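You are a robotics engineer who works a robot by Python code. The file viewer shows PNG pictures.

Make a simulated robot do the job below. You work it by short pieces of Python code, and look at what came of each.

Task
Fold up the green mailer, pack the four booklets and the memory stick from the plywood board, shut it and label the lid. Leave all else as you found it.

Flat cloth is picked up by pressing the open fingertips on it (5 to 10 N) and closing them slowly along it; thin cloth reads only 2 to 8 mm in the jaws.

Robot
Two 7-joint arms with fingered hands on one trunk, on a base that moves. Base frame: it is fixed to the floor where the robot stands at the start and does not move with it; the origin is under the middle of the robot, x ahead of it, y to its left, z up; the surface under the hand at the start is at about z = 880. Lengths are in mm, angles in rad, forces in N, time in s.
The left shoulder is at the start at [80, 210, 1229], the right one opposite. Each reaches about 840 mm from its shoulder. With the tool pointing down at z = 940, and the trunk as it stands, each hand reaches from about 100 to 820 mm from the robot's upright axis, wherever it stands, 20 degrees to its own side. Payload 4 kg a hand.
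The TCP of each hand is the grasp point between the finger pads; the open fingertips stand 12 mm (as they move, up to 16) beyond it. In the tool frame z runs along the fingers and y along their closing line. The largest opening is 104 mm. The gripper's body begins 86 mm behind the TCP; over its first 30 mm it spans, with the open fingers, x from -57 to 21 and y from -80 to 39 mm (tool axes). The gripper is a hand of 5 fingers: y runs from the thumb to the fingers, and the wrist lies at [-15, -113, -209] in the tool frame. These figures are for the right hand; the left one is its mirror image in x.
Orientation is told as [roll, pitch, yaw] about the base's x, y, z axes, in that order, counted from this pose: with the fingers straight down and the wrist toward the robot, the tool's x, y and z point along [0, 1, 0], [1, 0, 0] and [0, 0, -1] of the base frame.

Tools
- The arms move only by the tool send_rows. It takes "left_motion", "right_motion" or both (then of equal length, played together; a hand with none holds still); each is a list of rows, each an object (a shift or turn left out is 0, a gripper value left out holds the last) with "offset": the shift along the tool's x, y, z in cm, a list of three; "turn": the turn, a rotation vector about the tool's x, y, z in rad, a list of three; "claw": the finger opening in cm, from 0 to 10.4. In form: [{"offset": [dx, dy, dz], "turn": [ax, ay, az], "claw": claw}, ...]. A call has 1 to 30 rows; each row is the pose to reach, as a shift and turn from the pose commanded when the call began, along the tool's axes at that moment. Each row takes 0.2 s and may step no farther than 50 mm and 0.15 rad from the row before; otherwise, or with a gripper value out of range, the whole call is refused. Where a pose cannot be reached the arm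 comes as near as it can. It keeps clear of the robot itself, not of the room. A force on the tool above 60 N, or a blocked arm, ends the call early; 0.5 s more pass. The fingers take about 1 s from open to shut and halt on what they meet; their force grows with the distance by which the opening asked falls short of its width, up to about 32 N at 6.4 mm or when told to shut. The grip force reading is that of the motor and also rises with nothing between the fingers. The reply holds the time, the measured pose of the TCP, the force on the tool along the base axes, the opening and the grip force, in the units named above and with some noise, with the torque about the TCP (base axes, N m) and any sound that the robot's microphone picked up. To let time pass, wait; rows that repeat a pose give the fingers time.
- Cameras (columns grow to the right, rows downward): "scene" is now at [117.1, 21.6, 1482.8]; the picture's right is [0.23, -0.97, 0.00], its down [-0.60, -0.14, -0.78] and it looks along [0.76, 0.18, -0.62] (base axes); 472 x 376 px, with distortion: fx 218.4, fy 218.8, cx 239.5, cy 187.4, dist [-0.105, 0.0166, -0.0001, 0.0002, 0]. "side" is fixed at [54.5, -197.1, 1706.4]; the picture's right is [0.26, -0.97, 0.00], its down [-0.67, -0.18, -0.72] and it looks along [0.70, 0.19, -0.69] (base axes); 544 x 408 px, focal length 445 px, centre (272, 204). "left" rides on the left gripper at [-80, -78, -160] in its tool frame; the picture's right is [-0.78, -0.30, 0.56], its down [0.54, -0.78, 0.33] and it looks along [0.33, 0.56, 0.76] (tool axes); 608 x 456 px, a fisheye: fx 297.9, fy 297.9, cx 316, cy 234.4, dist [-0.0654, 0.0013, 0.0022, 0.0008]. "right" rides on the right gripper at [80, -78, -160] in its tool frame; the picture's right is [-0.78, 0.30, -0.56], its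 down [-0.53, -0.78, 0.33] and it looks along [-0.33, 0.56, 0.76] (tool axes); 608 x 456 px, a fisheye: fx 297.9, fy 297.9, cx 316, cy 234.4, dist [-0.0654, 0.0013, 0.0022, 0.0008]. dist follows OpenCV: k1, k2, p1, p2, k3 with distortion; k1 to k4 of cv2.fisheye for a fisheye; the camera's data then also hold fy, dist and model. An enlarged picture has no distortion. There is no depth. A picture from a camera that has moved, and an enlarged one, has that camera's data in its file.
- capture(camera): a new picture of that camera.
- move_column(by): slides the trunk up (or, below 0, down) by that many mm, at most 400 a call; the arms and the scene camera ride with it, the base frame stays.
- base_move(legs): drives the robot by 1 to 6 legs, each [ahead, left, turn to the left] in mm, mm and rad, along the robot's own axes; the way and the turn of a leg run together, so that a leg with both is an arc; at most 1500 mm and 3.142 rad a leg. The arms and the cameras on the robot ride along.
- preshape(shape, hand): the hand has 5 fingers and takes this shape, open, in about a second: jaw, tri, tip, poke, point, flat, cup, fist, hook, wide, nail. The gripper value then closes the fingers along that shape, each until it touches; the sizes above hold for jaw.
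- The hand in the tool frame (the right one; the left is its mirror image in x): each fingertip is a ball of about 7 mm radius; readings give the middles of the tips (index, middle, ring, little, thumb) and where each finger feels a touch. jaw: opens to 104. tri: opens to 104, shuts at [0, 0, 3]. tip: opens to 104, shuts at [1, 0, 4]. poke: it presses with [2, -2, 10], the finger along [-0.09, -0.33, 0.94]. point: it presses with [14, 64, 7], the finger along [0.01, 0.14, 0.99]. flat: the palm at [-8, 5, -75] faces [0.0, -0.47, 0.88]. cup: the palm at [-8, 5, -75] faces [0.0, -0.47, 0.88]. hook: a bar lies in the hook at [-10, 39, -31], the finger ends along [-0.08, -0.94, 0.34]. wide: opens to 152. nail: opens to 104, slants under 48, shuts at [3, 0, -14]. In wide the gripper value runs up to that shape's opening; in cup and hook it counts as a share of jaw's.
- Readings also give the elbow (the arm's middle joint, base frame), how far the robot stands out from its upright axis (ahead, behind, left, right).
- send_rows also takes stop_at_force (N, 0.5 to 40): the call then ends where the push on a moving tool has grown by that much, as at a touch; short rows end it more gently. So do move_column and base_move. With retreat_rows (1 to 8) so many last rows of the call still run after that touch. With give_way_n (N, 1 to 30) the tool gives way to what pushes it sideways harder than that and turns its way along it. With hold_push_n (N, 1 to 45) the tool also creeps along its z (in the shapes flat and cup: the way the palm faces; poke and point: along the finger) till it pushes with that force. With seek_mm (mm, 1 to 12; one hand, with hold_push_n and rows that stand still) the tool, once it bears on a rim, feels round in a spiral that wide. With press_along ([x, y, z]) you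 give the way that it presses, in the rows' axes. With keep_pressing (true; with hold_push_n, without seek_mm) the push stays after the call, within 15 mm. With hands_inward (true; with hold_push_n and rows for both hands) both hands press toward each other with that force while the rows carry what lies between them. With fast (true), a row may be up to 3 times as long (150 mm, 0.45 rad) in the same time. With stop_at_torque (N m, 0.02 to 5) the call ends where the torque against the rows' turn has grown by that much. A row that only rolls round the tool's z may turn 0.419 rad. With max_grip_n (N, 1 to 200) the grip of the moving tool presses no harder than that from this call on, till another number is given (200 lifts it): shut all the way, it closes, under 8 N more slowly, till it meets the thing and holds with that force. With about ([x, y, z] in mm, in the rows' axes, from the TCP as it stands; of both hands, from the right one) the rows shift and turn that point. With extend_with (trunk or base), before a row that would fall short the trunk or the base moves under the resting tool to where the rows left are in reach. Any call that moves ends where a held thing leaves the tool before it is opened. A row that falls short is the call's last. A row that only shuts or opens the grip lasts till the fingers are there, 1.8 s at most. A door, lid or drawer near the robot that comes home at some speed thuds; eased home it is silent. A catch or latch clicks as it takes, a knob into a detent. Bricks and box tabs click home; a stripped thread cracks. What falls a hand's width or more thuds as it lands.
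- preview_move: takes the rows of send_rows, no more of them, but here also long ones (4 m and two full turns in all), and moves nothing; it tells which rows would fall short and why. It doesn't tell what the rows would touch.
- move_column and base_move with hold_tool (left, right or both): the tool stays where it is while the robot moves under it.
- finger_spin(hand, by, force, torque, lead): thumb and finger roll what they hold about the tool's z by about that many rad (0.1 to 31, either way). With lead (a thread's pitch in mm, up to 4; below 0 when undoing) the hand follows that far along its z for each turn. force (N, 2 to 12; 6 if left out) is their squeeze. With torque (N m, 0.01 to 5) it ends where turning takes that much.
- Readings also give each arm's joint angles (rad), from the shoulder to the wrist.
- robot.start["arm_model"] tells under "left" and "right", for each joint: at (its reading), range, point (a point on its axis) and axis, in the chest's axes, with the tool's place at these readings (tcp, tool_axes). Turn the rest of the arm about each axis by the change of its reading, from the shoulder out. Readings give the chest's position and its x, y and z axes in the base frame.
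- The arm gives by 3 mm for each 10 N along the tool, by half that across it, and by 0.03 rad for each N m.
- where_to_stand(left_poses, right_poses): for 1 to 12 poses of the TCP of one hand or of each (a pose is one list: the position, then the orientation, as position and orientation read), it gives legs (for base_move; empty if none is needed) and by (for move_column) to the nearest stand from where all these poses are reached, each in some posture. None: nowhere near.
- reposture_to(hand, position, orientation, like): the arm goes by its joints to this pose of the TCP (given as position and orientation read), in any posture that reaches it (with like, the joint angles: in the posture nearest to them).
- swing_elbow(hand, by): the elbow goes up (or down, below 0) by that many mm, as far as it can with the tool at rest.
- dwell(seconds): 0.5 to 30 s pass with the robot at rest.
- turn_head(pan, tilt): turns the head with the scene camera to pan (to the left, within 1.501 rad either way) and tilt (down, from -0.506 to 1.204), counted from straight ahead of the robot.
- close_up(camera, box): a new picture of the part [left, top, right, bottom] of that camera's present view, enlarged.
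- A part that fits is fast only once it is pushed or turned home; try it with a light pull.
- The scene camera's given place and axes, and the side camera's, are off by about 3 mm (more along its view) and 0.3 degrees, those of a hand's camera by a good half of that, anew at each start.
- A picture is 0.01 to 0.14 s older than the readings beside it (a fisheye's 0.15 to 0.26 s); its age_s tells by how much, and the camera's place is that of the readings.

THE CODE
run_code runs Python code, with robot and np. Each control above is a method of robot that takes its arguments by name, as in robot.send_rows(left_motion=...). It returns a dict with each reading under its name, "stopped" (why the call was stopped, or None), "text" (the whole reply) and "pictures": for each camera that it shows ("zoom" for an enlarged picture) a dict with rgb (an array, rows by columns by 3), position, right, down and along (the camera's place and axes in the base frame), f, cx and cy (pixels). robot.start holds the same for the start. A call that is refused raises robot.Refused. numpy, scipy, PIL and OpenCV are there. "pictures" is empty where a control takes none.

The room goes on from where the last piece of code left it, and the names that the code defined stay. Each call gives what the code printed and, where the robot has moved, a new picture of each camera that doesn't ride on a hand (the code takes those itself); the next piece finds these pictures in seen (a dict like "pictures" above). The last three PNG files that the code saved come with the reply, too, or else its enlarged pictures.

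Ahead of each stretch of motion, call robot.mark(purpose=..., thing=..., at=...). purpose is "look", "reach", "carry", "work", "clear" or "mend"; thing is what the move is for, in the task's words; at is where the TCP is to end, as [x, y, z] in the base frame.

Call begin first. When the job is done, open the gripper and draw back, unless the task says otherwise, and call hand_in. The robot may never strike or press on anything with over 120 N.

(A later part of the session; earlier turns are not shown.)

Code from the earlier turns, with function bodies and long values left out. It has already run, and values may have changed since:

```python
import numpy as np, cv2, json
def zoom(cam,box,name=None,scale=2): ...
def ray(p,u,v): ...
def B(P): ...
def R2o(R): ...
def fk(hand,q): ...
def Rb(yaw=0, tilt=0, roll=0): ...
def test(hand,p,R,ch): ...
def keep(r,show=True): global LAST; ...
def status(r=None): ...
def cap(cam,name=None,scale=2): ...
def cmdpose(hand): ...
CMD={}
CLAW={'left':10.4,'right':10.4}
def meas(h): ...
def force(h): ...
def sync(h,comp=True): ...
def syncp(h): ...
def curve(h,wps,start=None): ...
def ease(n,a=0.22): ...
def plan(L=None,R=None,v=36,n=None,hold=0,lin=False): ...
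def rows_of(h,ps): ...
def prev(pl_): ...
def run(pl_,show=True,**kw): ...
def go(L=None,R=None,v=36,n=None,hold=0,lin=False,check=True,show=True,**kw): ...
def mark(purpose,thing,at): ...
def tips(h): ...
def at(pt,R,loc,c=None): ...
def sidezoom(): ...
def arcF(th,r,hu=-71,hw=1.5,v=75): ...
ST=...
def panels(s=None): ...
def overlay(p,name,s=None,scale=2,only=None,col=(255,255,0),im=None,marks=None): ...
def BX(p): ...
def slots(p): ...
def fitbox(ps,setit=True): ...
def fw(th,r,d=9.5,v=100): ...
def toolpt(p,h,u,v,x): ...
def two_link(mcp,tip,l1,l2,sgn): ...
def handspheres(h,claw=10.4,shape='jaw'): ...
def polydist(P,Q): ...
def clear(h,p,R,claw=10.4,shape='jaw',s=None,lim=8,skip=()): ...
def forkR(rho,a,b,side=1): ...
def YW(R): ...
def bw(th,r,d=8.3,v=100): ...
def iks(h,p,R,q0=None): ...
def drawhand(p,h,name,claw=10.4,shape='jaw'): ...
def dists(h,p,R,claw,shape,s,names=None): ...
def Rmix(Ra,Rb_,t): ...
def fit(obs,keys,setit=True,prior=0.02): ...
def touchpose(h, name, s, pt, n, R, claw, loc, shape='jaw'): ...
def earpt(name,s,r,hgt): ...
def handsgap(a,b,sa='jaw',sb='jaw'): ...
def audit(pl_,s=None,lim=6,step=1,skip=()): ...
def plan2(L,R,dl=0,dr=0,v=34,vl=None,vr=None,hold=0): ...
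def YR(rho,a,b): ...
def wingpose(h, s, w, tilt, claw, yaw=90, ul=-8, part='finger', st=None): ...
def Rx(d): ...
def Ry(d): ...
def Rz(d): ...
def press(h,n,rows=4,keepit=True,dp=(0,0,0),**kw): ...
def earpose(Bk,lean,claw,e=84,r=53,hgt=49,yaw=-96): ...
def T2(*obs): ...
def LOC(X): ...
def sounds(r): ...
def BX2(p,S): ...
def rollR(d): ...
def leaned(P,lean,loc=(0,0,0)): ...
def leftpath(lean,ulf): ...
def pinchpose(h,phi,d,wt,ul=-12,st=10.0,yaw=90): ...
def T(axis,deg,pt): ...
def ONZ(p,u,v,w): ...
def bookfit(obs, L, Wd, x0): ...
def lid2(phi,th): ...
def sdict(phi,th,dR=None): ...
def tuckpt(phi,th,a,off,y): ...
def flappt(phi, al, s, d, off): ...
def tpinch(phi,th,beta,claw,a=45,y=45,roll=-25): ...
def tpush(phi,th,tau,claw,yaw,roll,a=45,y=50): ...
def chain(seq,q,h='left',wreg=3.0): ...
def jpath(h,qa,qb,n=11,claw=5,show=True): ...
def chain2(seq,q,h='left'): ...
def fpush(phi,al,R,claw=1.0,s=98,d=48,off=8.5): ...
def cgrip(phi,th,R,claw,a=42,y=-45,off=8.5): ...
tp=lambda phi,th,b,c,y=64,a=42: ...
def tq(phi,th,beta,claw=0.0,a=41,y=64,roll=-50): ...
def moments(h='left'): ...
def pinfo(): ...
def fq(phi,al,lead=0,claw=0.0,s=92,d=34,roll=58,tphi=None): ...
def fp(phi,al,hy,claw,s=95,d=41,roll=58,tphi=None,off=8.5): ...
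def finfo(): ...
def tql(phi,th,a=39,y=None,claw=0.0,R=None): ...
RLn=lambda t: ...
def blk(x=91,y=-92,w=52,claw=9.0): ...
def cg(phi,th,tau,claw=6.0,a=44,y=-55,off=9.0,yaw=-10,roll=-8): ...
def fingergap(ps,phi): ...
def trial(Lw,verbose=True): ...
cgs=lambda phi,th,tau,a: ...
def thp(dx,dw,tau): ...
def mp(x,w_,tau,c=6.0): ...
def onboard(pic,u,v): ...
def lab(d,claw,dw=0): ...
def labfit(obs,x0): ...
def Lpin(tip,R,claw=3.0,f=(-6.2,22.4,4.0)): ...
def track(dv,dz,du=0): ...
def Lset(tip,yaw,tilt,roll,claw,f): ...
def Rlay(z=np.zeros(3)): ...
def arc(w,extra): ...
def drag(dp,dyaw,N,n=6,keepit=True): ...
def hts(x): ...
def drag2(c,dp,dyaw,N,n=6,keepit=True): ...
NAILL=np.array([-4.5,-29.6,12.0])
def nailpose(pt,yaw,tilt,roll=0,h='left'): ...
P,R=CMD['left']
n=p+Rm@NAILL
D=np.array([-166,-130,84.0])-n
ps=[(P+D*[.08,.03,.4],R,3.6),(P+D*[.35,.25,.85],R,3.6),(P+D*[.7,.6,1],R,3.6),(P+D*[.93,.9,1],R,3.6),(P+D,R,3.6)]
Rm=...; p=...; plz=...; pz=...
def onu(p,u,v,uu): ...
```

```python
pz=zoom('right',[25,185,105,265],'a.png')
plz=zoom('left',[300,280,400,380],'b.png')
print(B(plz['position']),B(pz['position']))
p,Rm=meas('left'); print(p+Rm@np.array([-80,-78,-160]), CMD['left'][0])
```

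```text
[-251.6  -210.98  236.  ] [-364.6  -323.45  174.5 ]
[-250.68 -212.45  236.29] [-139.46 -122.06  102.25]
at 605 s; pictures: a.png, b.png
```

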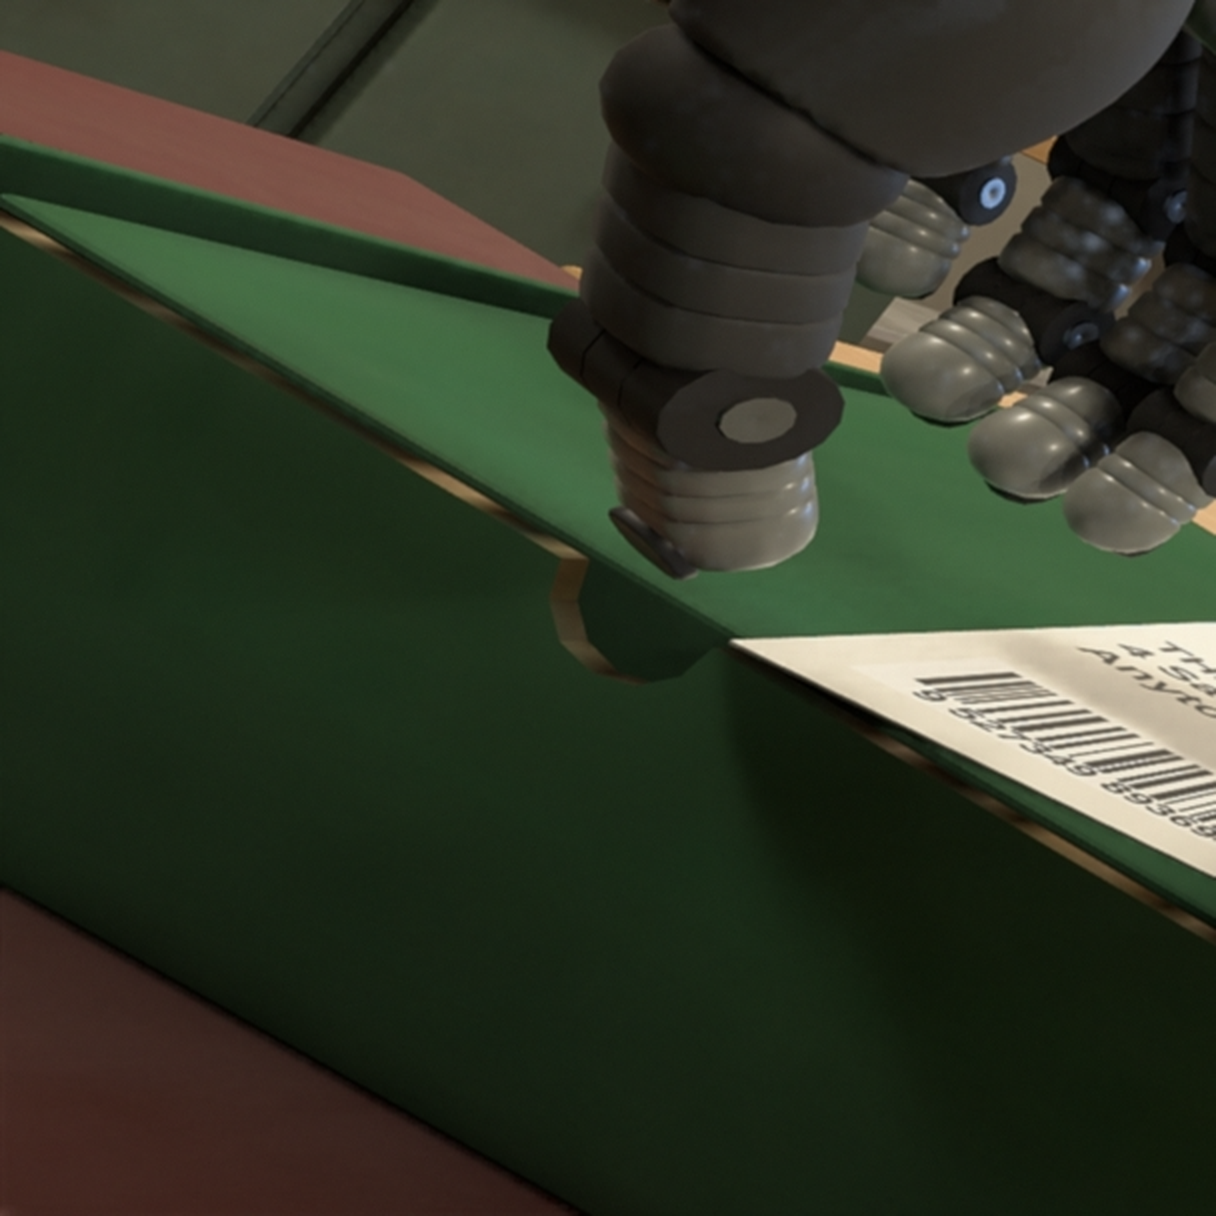

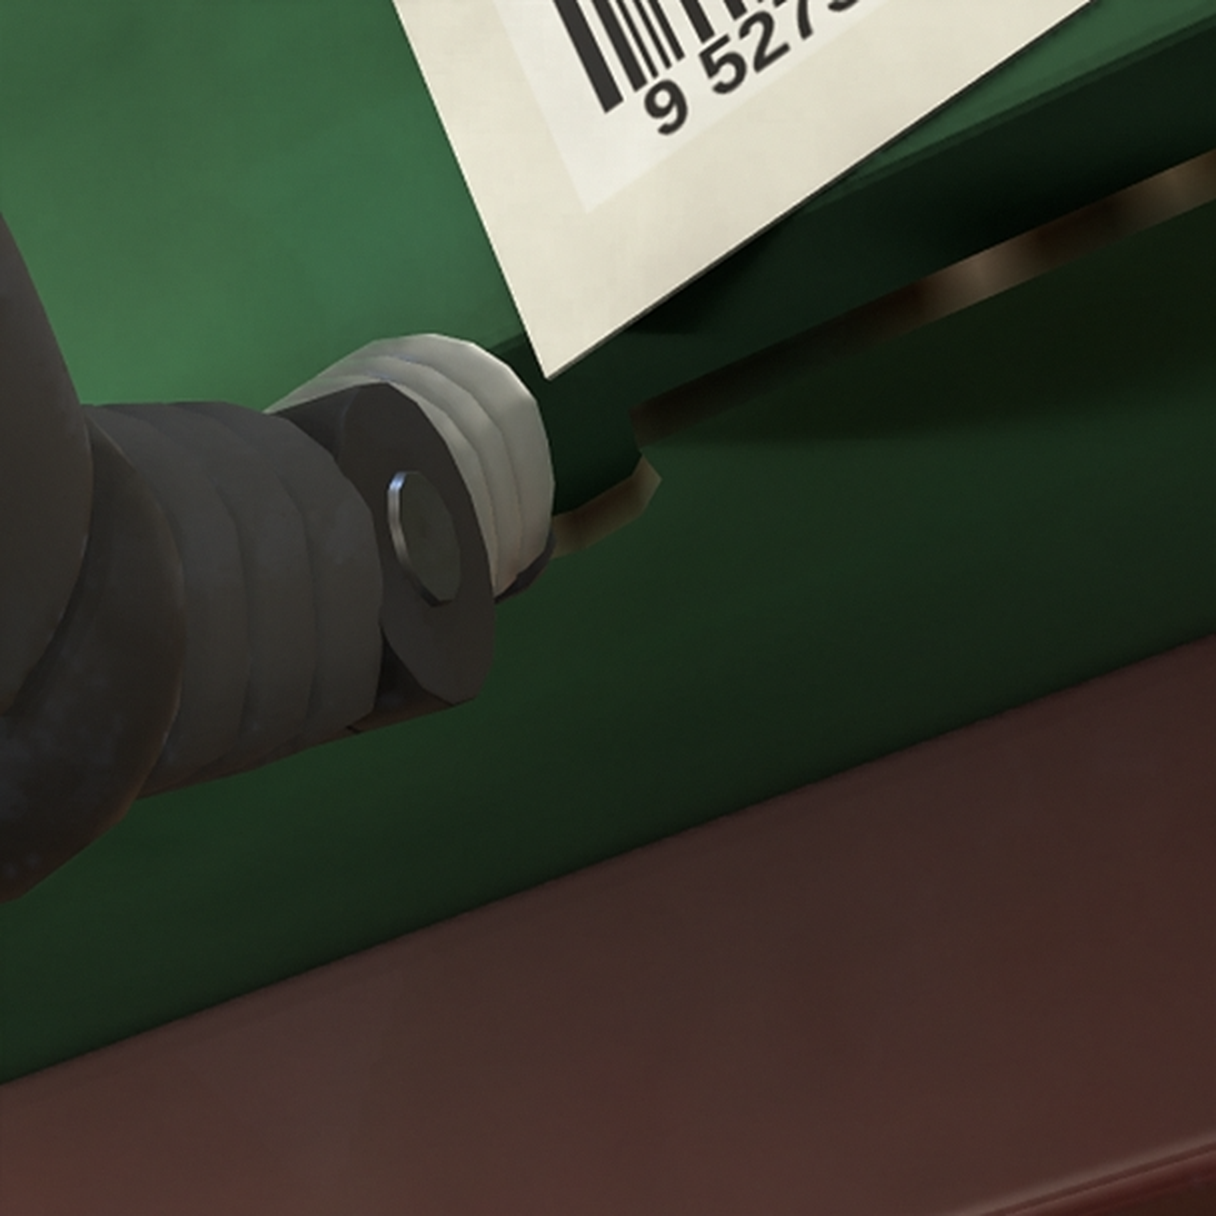

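```python
P,R=CMD['left']; p,Rm=meas('left'); th=p+Rm@np.array([-0.4,-25.3,3.3]); print(th)
D=np.array([-159,-124.5,74.6])-th; D[1]-=1.0
ps=[(P+D*[.6,.6,.2],R,3.6),(P+D*[1,1,.4],R,3.6),(P+D*[1,1,.55],R,3.6),(P+D*[1,1,.7],R,3.6),(P+D*[1,1,.85],R,3.6),(P+D,R,3.6),(P+D,R,3.6),(P+D,R,3.6)]
mark('mend','label',P+D)
r=run({'left':ps},stop_at_force=2.5)
p,Rm=meas('left'); print('nail',p+Rm@NAILL,'thumb',p+Rm@np.array(r['left_fingertips'][4]))
pz=zoom('right',[25,185,105,265],'a.png')
plz=zoom('left',[300,280,400,380],'b.png')
```

```text
[-163.32 -126.94   91.93]
t=607.2 stopped=None
 L p=[-135.08 -121.91   85.7 ] rpy=[  0.11 -14.84   3.75] F=[ 0.14 -0.91 -0.4 ] w=35.4 g=0.2 q=[-1.48, 0.61, 0.64, 1.43, -1.04, -1.29, 0.83] elb=[-500.   72.  142.]
 R p=[-171.53 -350.66  160.6 ] rpy=[  0.69 -60.05  15.56] F=[-0.04 -0.45  0.  ] w=74.9 g=0.0 q=[-0.57, -0.51, 1.29, 1.77, 2.18, -0.94, -1.61] elb=[-639. -254.  135.]
  * left_mean force: [-0.37, -0.16, -0.01]
  * right_mean force: [0.07, -0.06, 0.08]
  * left joints allow a turn about the tool's z of: [4.014, -2.094]
  * stops so far: 1
nail [-160.27 -128.05   66.51] thumb [-159.6  -123.01   76.41]
at 607 s; pictures: scene, side, a.png, b.png
```

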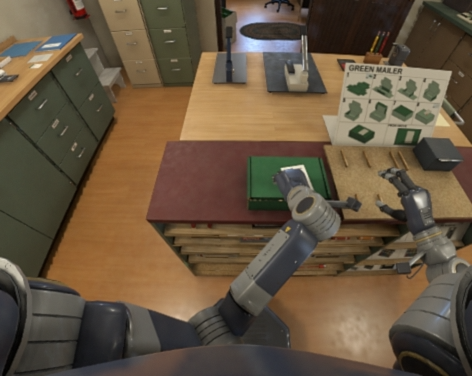

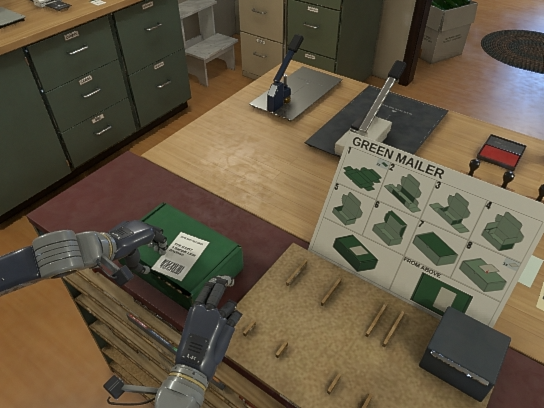

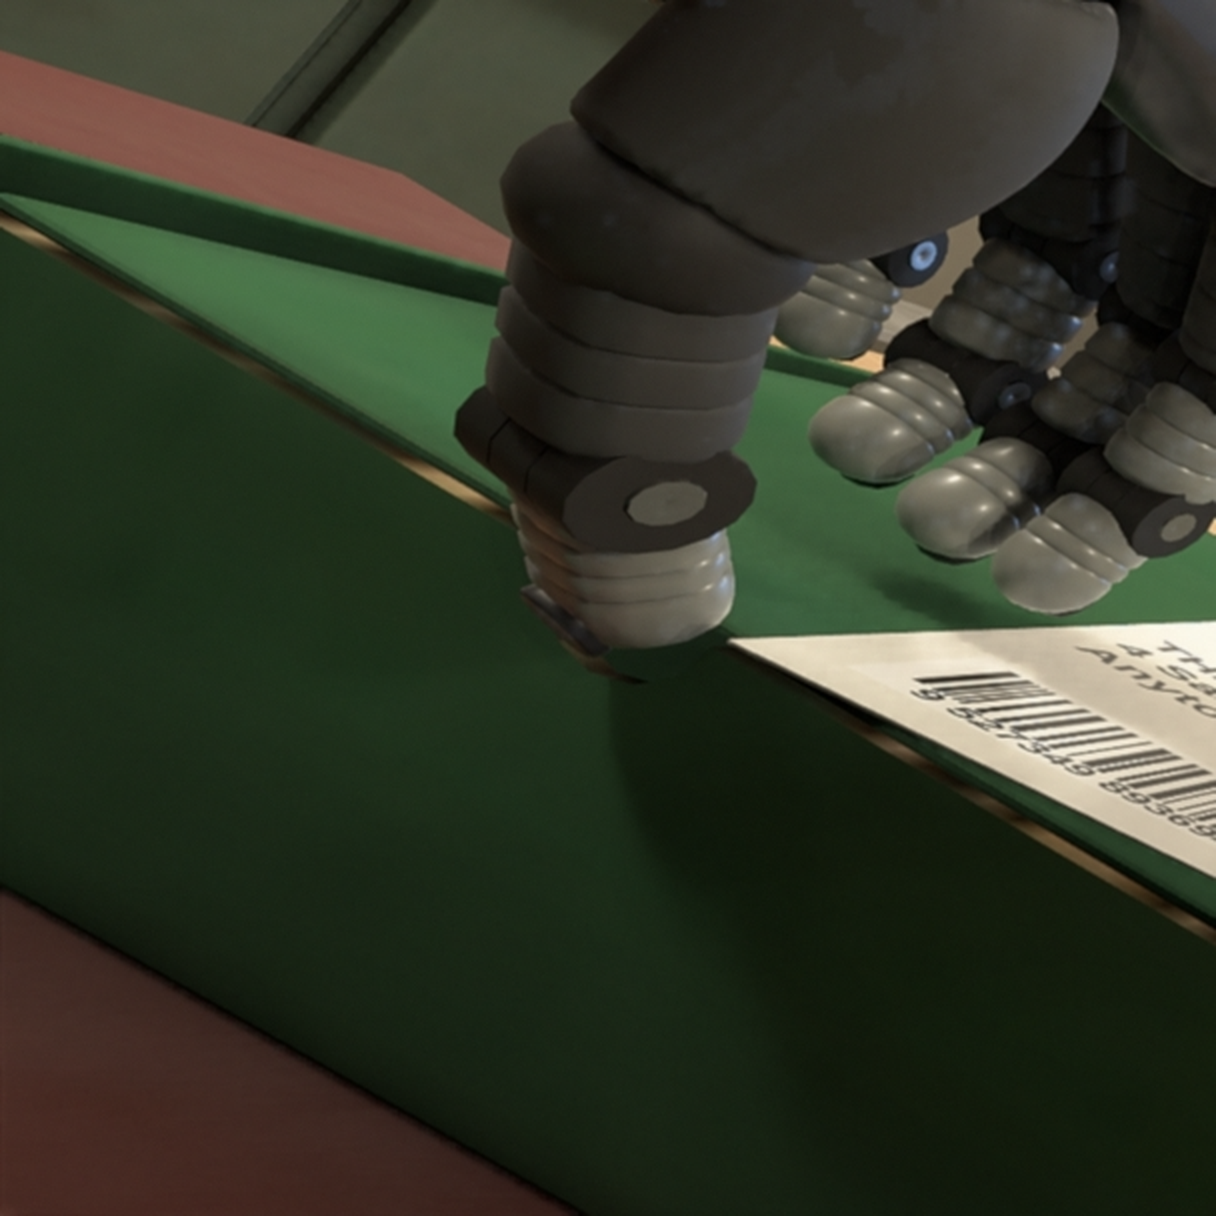

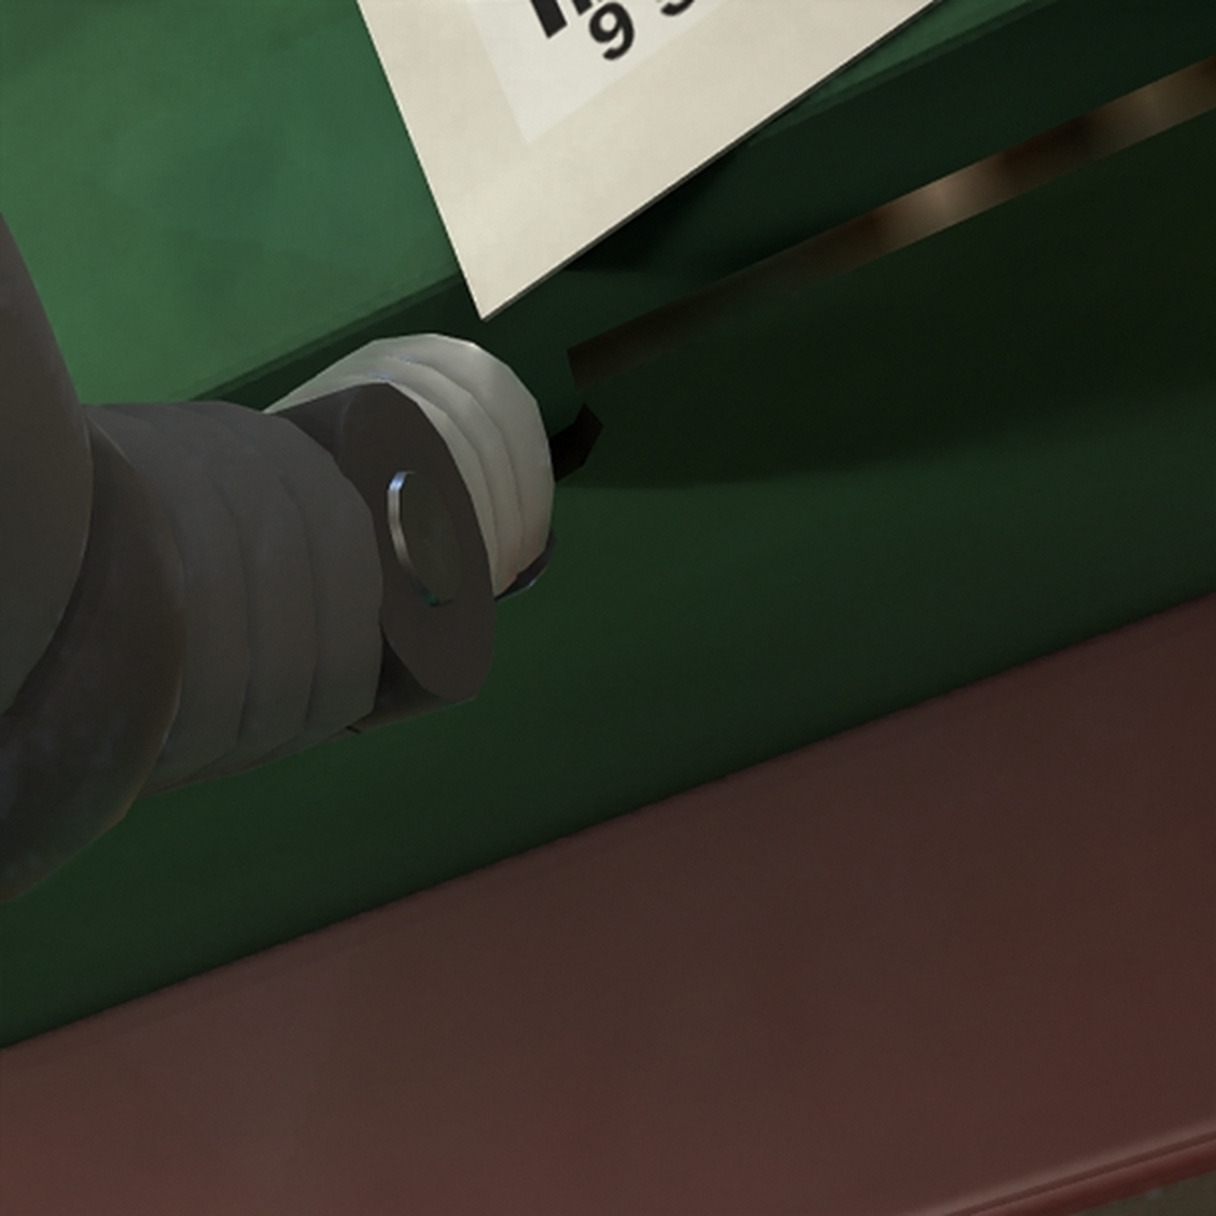

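```python
print('corner',T2((plz,483,319),(pz,729,640)), ONZ(plz,483,319,71.3))
P,R=CMD['left']
ps=[(P+np.array(d),R,3.6) for d in ([0.5,-1.5,-1.2],[1.5,-2.2,-2.2],[3,-2.2,-2.4],[4.5,-2.2,-2.6],[6,-2.2,-2.8],[7,-2.2,-2.8],[7,-2.2,-2.8],[7,-2.2,-2.8])]
mark('mend','label',ps[-1][0])
r=run({'left':ps},stop_at_force=3)
p,Rm=meas('left'); print('nail',p+Rm@NAILL,'thumb',p+Rm@np.array(r['left_fingertips'][4]))
pz=zoom('right',[25,185,105,265],'a.png')
plz=zoom('left',[300,280,400,380],'b.png')
pside=zoom('side',[100,170,280,310],'c.png')
```

```text
corner (array([-148.74, -128.1 ,   71.65]), [0.6, 0.6]) [-148.95 -127.45   71.3 ]
t=609.3 stopped=None
 L p=[-129.38 -124.22   82.5 ] rpy=[  0.11 -14.73   3.75] F=[-2.56 -0.02 -0.2 ] w=37.5 g=0.0 q=[-1.47, 0.62, 0.67, 1.41, -1.05, -1.26, 0.83] elb=[-500.   69.  143.]
 R p=[-171.66 -350.6   160.6 ] rpy=[  0.63 -60.1   15.56] F=[-0.33  0.3  -0.2 ] w=74.9 g=0.1 q=[-0.57, -0.51, 1.29, 1.77, 2.18, -0.94, -1.61] elb=[-640. -257.  139.]
  * left_mean force: [-1.59, 0.48, -0.55]
  * left_touch: [None, None, None, None, [-1.7, -30.1, 10.7]]
  * right_mean force: [-0.05, 0.35, -0.16]
  * left joints allow a turn about the tool's z of: [3.84, -1.92]
  * stops so far: 1
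nail [-154.61 -130.36   63.36] thumb [-154.14 -125.73   72.26]
at 609 s; pictures: scene, side, a.png, b.png, c.png
```

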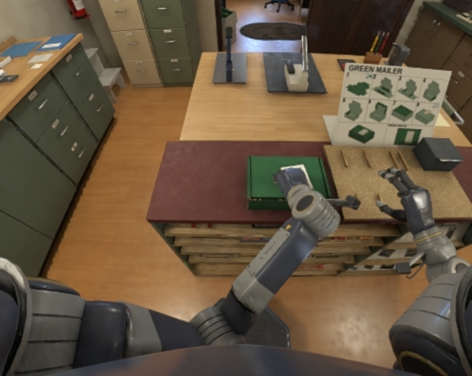

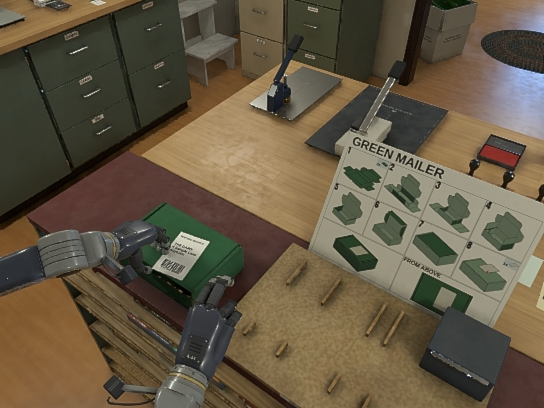

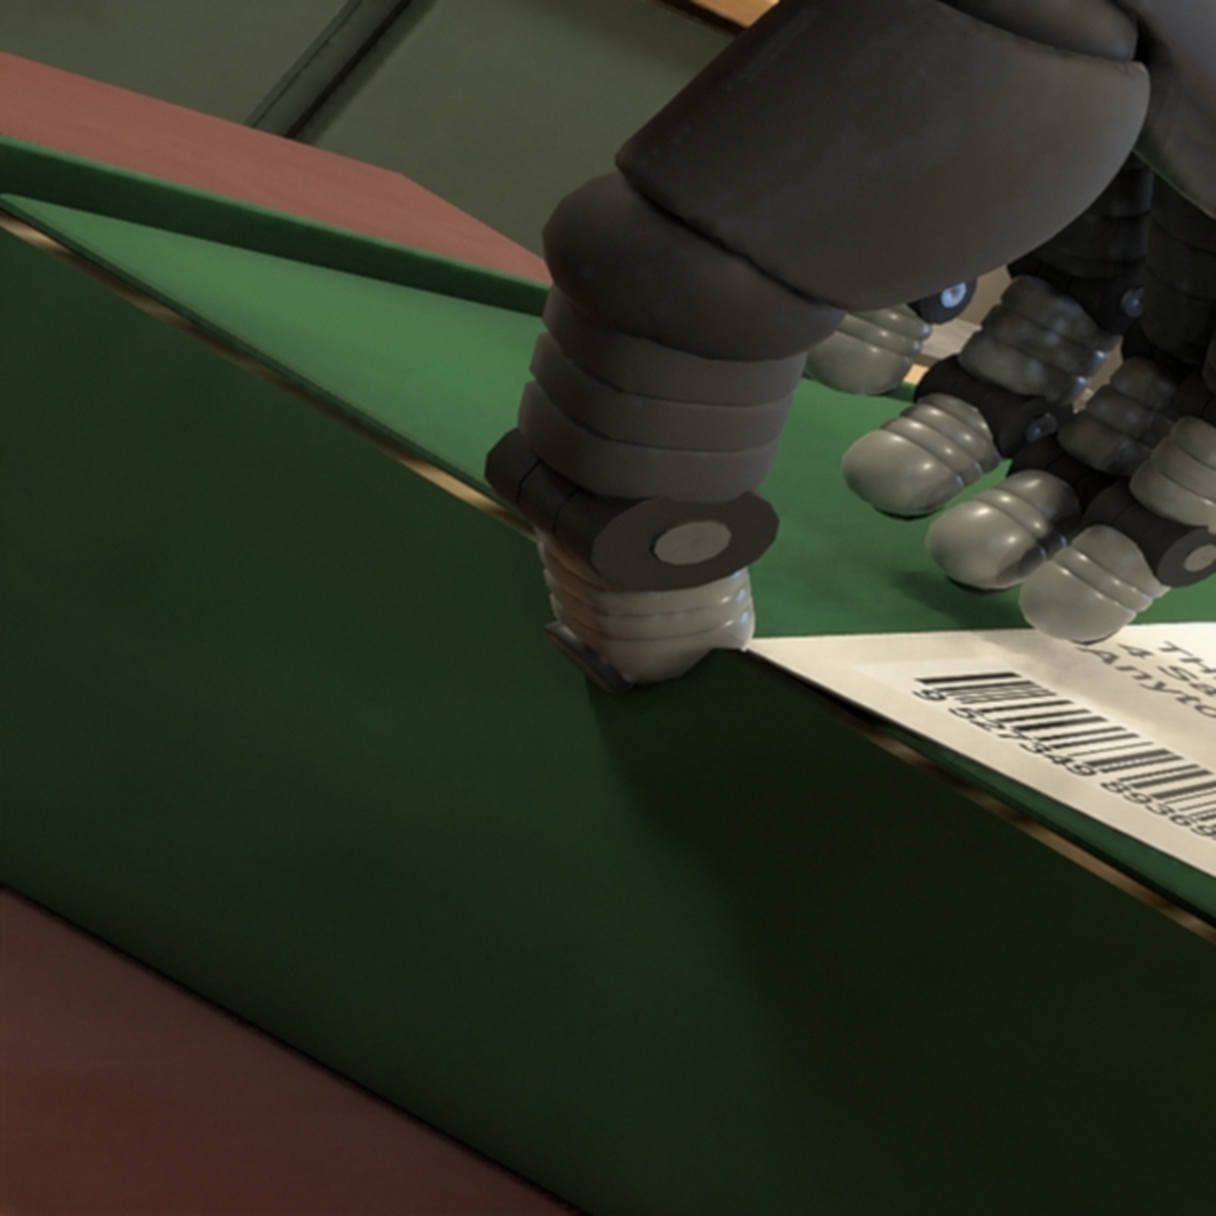

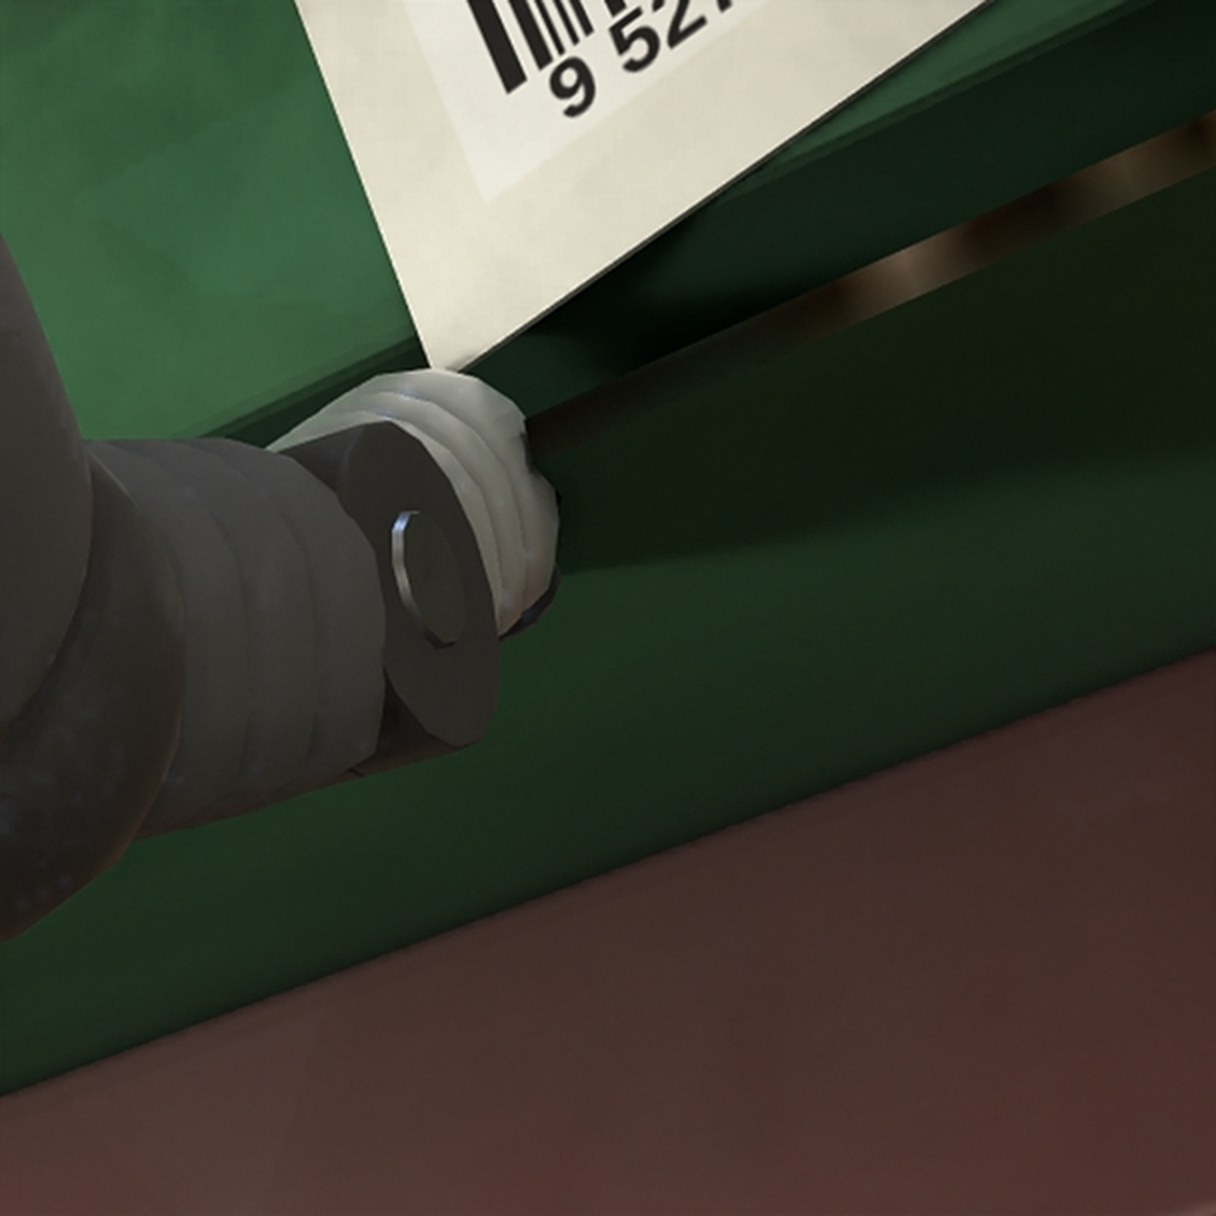

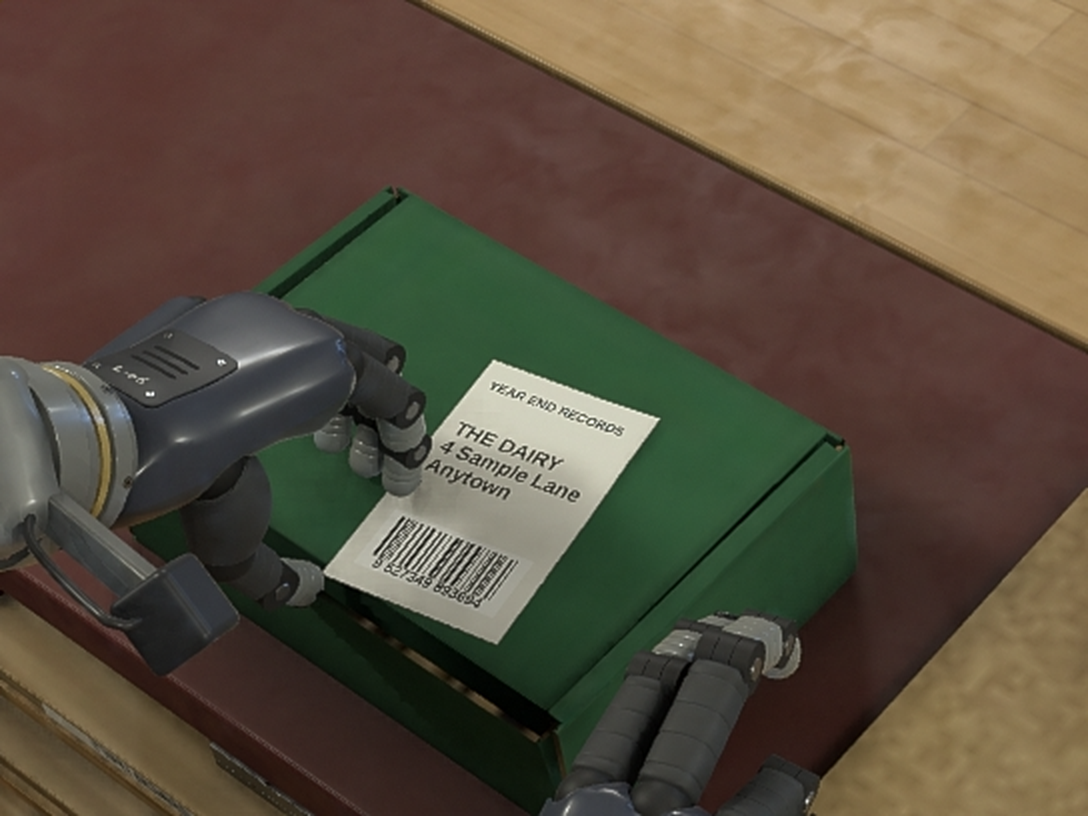

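```python
P,R=CMD['left']
ps=[(P+np.array(d),R,3.6) for d in ([-1,0.5,1.2],[-1,1,2.8],[0.5,1,2.8],[2,1,2.6],[3.2,0.8,2.2],[4,0.6,2.0],[4,0.6,2.0],[4,0.6,2.0])]
mark('mend','label',ps[-1][0])
r=run({'left':ps},stop_at_force=3)
p,Rm=meas('left'); print('nail',p+Rm@NAILL,'thumb',p+Rm@np.array(r['left_fingertips'][4]))
pz=zoom('right',[25,185,105,265],'a.png')
plz=zoom('left',[300,280,400,380],'b.png')
pside=zoom('side',[100,170,280,310],'c.png')
```

```text
t=611.4 stopped=None
 L p=[-125.35 -122.99   85.8 ] rpy=[  0.11 -14.73   3.75] F=[-0.95  1.35  1.1 ] w=37.1 g=0.1 q=[-1.46, 0.63, 0.67, 1.4, -1.05, -1.26, 0.82] elb=[-497.   69.  146.]
 R p=[-170.97 -350.98  160.3 ] rpy=[  0.63 -60.1   15.56] F=[ 0.19 -0.78 -0.8 ] w=74.9 g=0.1 q=[-0.57, -0.51, 1.29, 1.77, 2.18, -0.94, -1.61] elb=[-640. -257.  139.]
  * left_mean force: [-0.98, 1.17, 1.29]
  * left_touch: [None, None, None, None, [-1.6, -24.4, 8.0]]
  * right_mean force: [-0.17, 0.1, -0.39]
  * left joints allow a turn about the tool's z of: [3.665, -1.92]
  * stops so far: 1
nail [-150.58 -129.13   66.66] thumb [-151.1  -123.67   75.94]
at 611 s; pictures: scene, side, a.png, b.png, c.png
```

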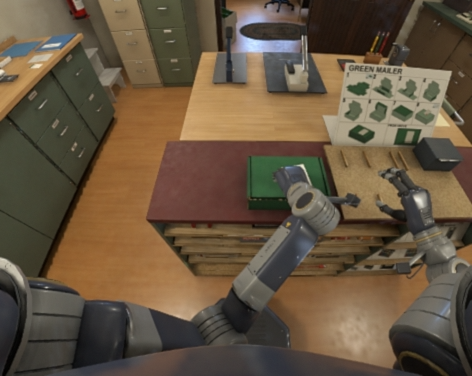

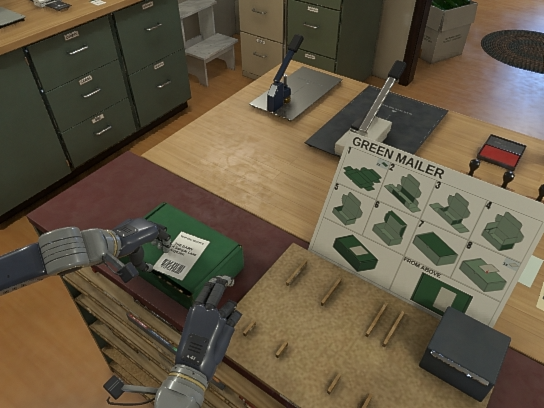

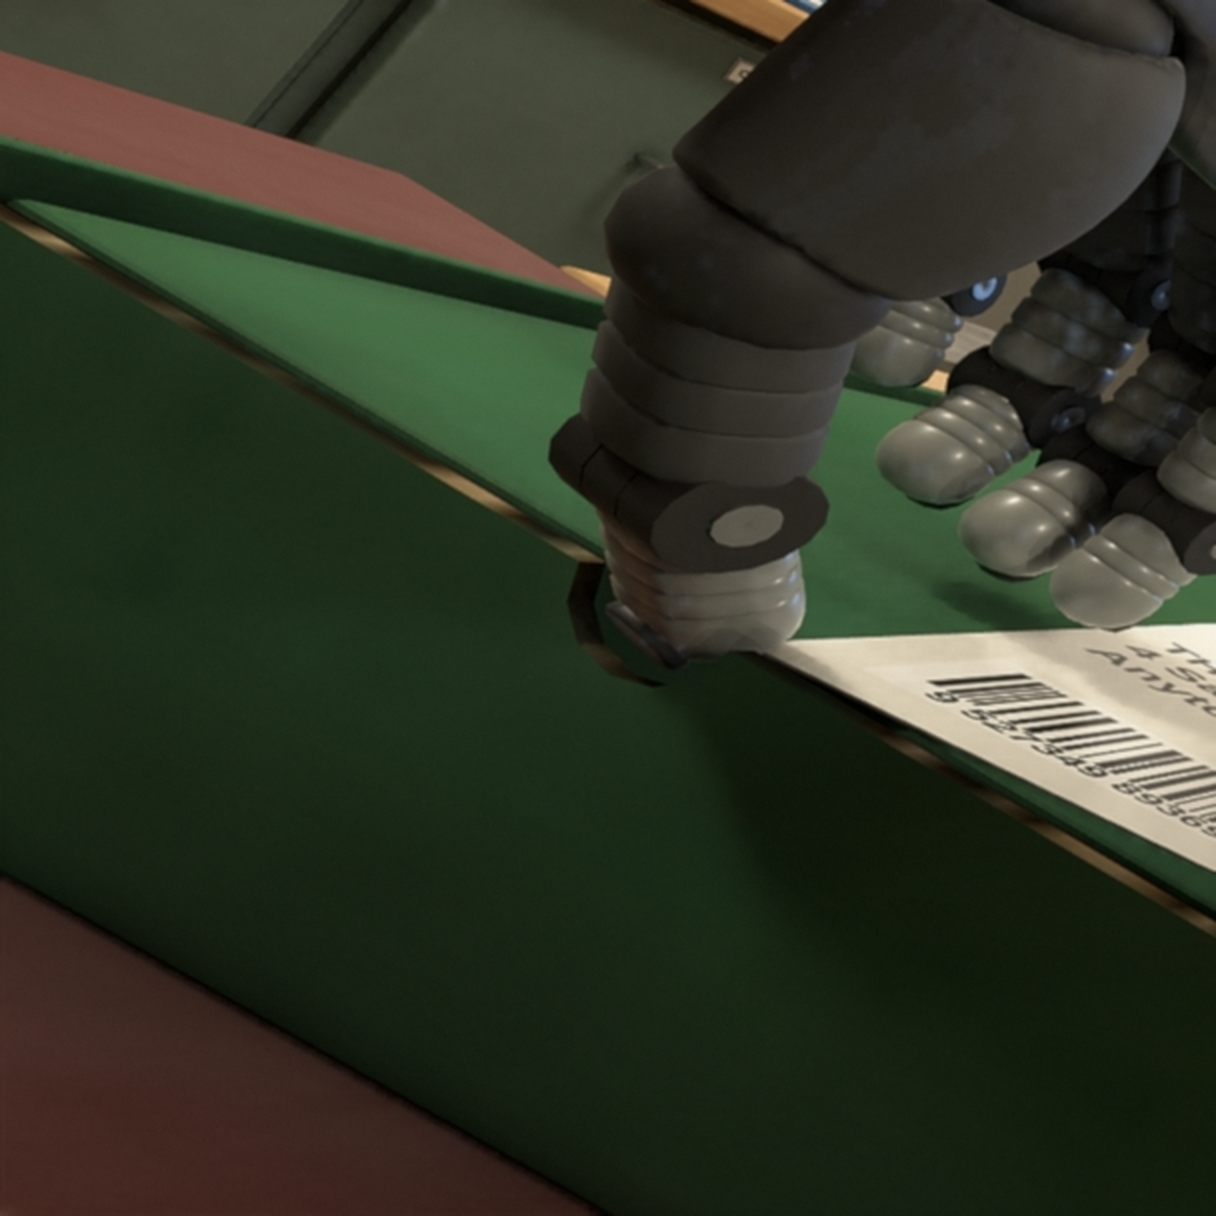

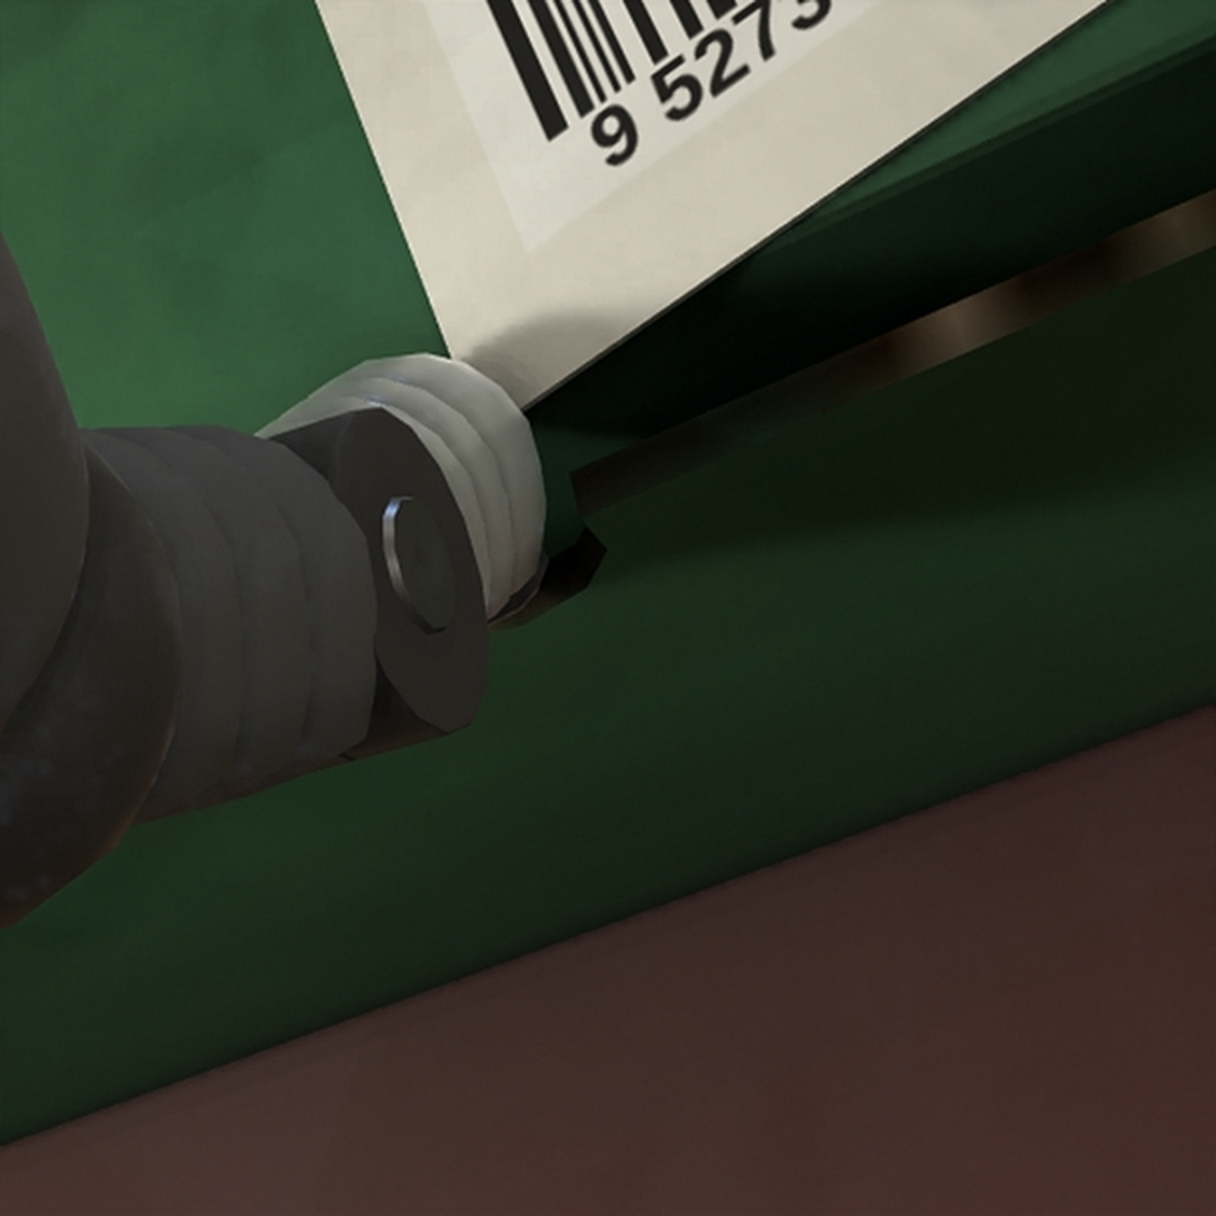

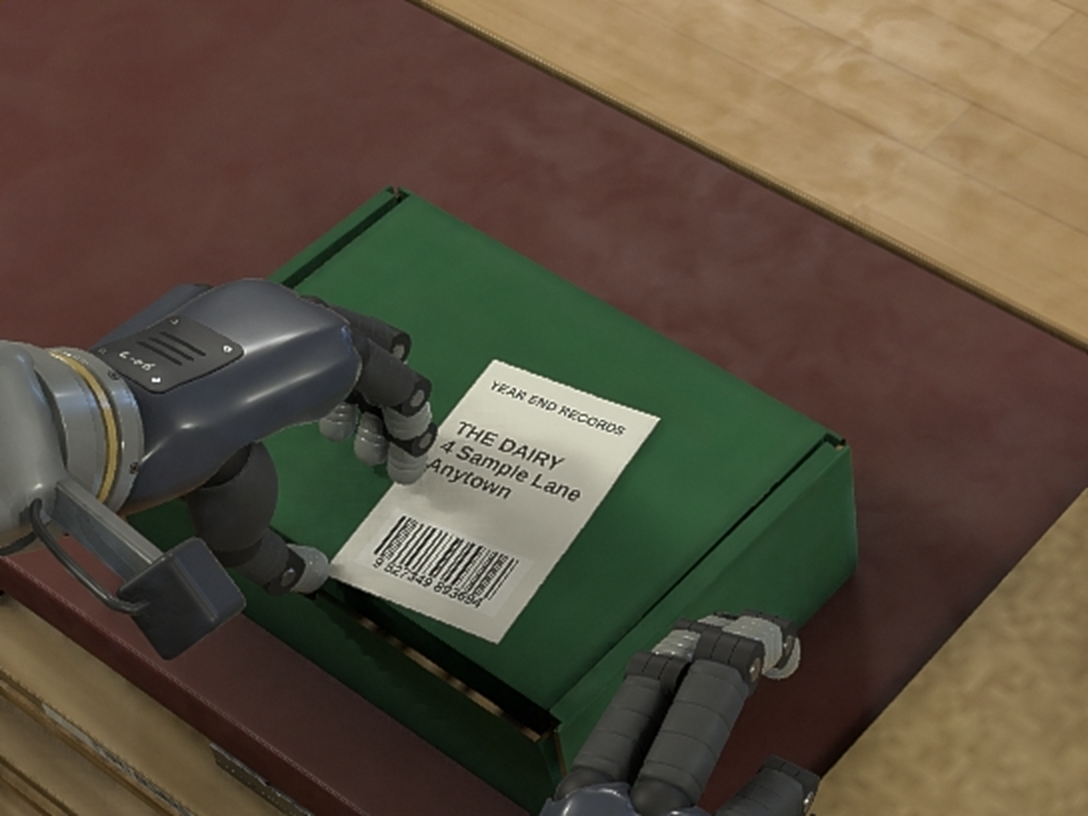

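```python
def thumbpose(c,yaw,tilt,claw=4.0,roll=0):
    R=Rb(yaw,tilt,roll); return (np.array(c,float)-R@np.array([0,-(claw*5+7.3),3.0]),R,claw)
ST.update(u=-66.5,v=-125.0,yaw=-0.6)
for yaw in (10,16,22,28):
    Rw=[thumbpose((-195,-200,100),yaw+2,57),thumbpose((-175,-132,76),yaw,55),thumbpose((-154,-127,73.6),yaw,55),thumbpose((-140,-130,100),yaw,55),thumbpose((-125,-160,95),yaw,58,1),thumbpose((-80,-150,150),yaw,62,0),thumbpose((-100,-143,95),yaw-11,60,0),thumbpose((-130,-160,98),yaw-9,60,2)]
    print(yaw,end=' '); prev(plan(None,Rw,v=25))
Lh=(np.array([-92,-55,86.]),Rb(-55,2,0),4.0)
print(handsgap(Lh,thumbpose((-154,-127,73.6),20,55)), clear('left',*Lh,lim=3))
prev(plan([(CMD['left'][0]+[-6,4,22],CMD['left'][1],3.6),(Lh[0]+[0,0,18],Lh[1],4),Lh],None,v=25))
```

```text
10 preview: every row is in reach
16 preview: every row is in reach
22 preview: every row is in reach
28 preview: every row is in reach
39.58708949020906 t2:lid=0 tT:lid=0 mT:lid=1 m3:lid=1 iT:lid=2 i3:lid=2
preview: every row is in reach
at 611 s; pictures: scene, side
```

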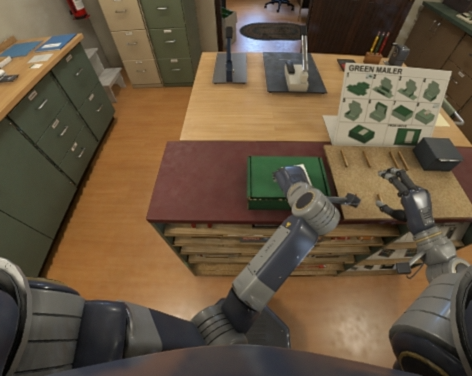

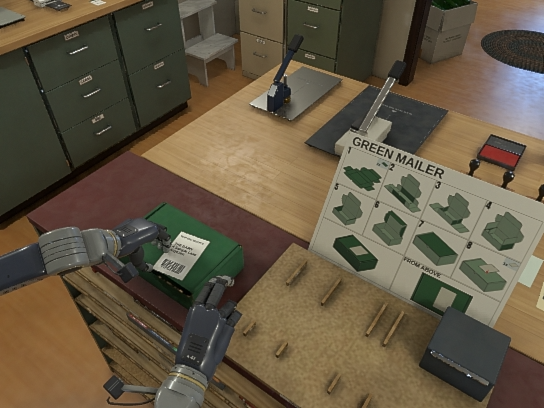

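```python
Lh=(np.array([-90,-55,88.5]),Rb(-55,2,0),4.0)
Lw=[(CMD['left'][0]+[-3,2,20],CMD['left'][1],3.6),(Lh[0]+[-5,-10,22],Rb(-50,3,0),4),Lh]
Rw=[thumbpose((-205,-260,100),19,58,5.5),thumbpose((-192,-160,84),18,55),thumbpose((-174,-133,76),18,54)]
N=20
pL=plan(Lw,None,n=13)['left']; pR=plan(None,Rw,n=15)['right']
N=max(len(pL),len(pR)+5)
pl_={'left':pL+[pL[-1]]*(N+1-len(pL)),'right':[(*CMD['right'],CLAW['right'])]*(N-len(pR))+pR+[pR[-1]]}
print(len(pL),len(pR),min(handsgap(a,b) for a,b in zip(pl_['left'],pl_['right'])))
if audit(pl_,lim=-1) and min(handsgap(a,b) for a,b in zip(pl_['left'],pl_['right']))>20:
    mark('mend','label',Rw[-1][0])
    r=run(pl_)
    if not r['stopped']:
        r=press('left',14,rows=5)
        p,Rm=meas('right'); print('thumb',p+Rm@np.array(r['right_fingertips'][4]),r['right_fingertips'])
    pz=zoom('right',[230,270,350,380],'a.png')
    pl=cap('left','b.png')
    pside=zoom('side',[100,170,280,310],'c.png')
```

```text
13 15 61.351567948862
preview: every row is in reach
t=616.0 stopped=None
 L p=[-91.63 -54.56  88.8 ] rpy=[  0.11  -1.89 -55.03] F=[-0.22  0.02  0.3 ] w=40.2 g=0.1 q=[-0.97, 0.68, 0.74, 1.51, 0.0, -1.51, -0.74] elb=[-415.   77.  155.]
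 R p=[-162.27 -128.38  100.1 ] rpy=[ -0.11 -54.32  17.73] F=[-0.2   0.24 -0.3 ] w=38.9 g=0.1 q=[-0.1, -0.58, 0.16, 1.99, 2.11, -0.39, -2.05] elb=[-683. -205.  159.]
  * left joints allow a turn about the tool's z of: [1.92, -2.967]
  * right joints allow a turn about the tool's z of: [0.524, -2.967]
  * stops so far: 1
t=617.3 stopped=None
 L p=[-91.91 -56.92  84.2 ] rpy=[  0.34  -1.89 -54.8 ] F=[ 0.09  0.89 14.6 ] w=41.0 g=0.1 q=[-0.96, 0.67, 0.73, 1.49, 0.0, -1.49, -0.74] elb=[-415.   77.  152.]
 R p=[-162.64 -127.98  100.9 ] rpy=[ -0.17 -54.32  17.85] F=[ 0.12  0.26 -0.3 ] w=38.9 g=0.0 q=[-0.1, -0.58, 0.16, 1.99, 2.11, -0.39, -2.05] elb=[-684. -203.  156.]
  * left_mean force: [0.08, 0.49, 10.4]
  * left_still pressing with: 14
  * left_touch: [None, None, None, None, [-2.8, -31.2, 11.6]]
  * right_mean force: [-0.04, 0.22, 0.1]
  * left joints allow a turn about the tool's z of: [1.92, -2.967]
  * stops so far: 1
thumb [-175.69 -132.09   76.87] [[9.1, 26.9, 3.1], [-9.1, 27.4, 3.4], [-24.6, -6.6, -56.2], [-36.0, -7.9, -61.9], [0.1, -27.5, 2.9]]
at 617 s; pictures: scene, side, a.png, b.png, c.png
```

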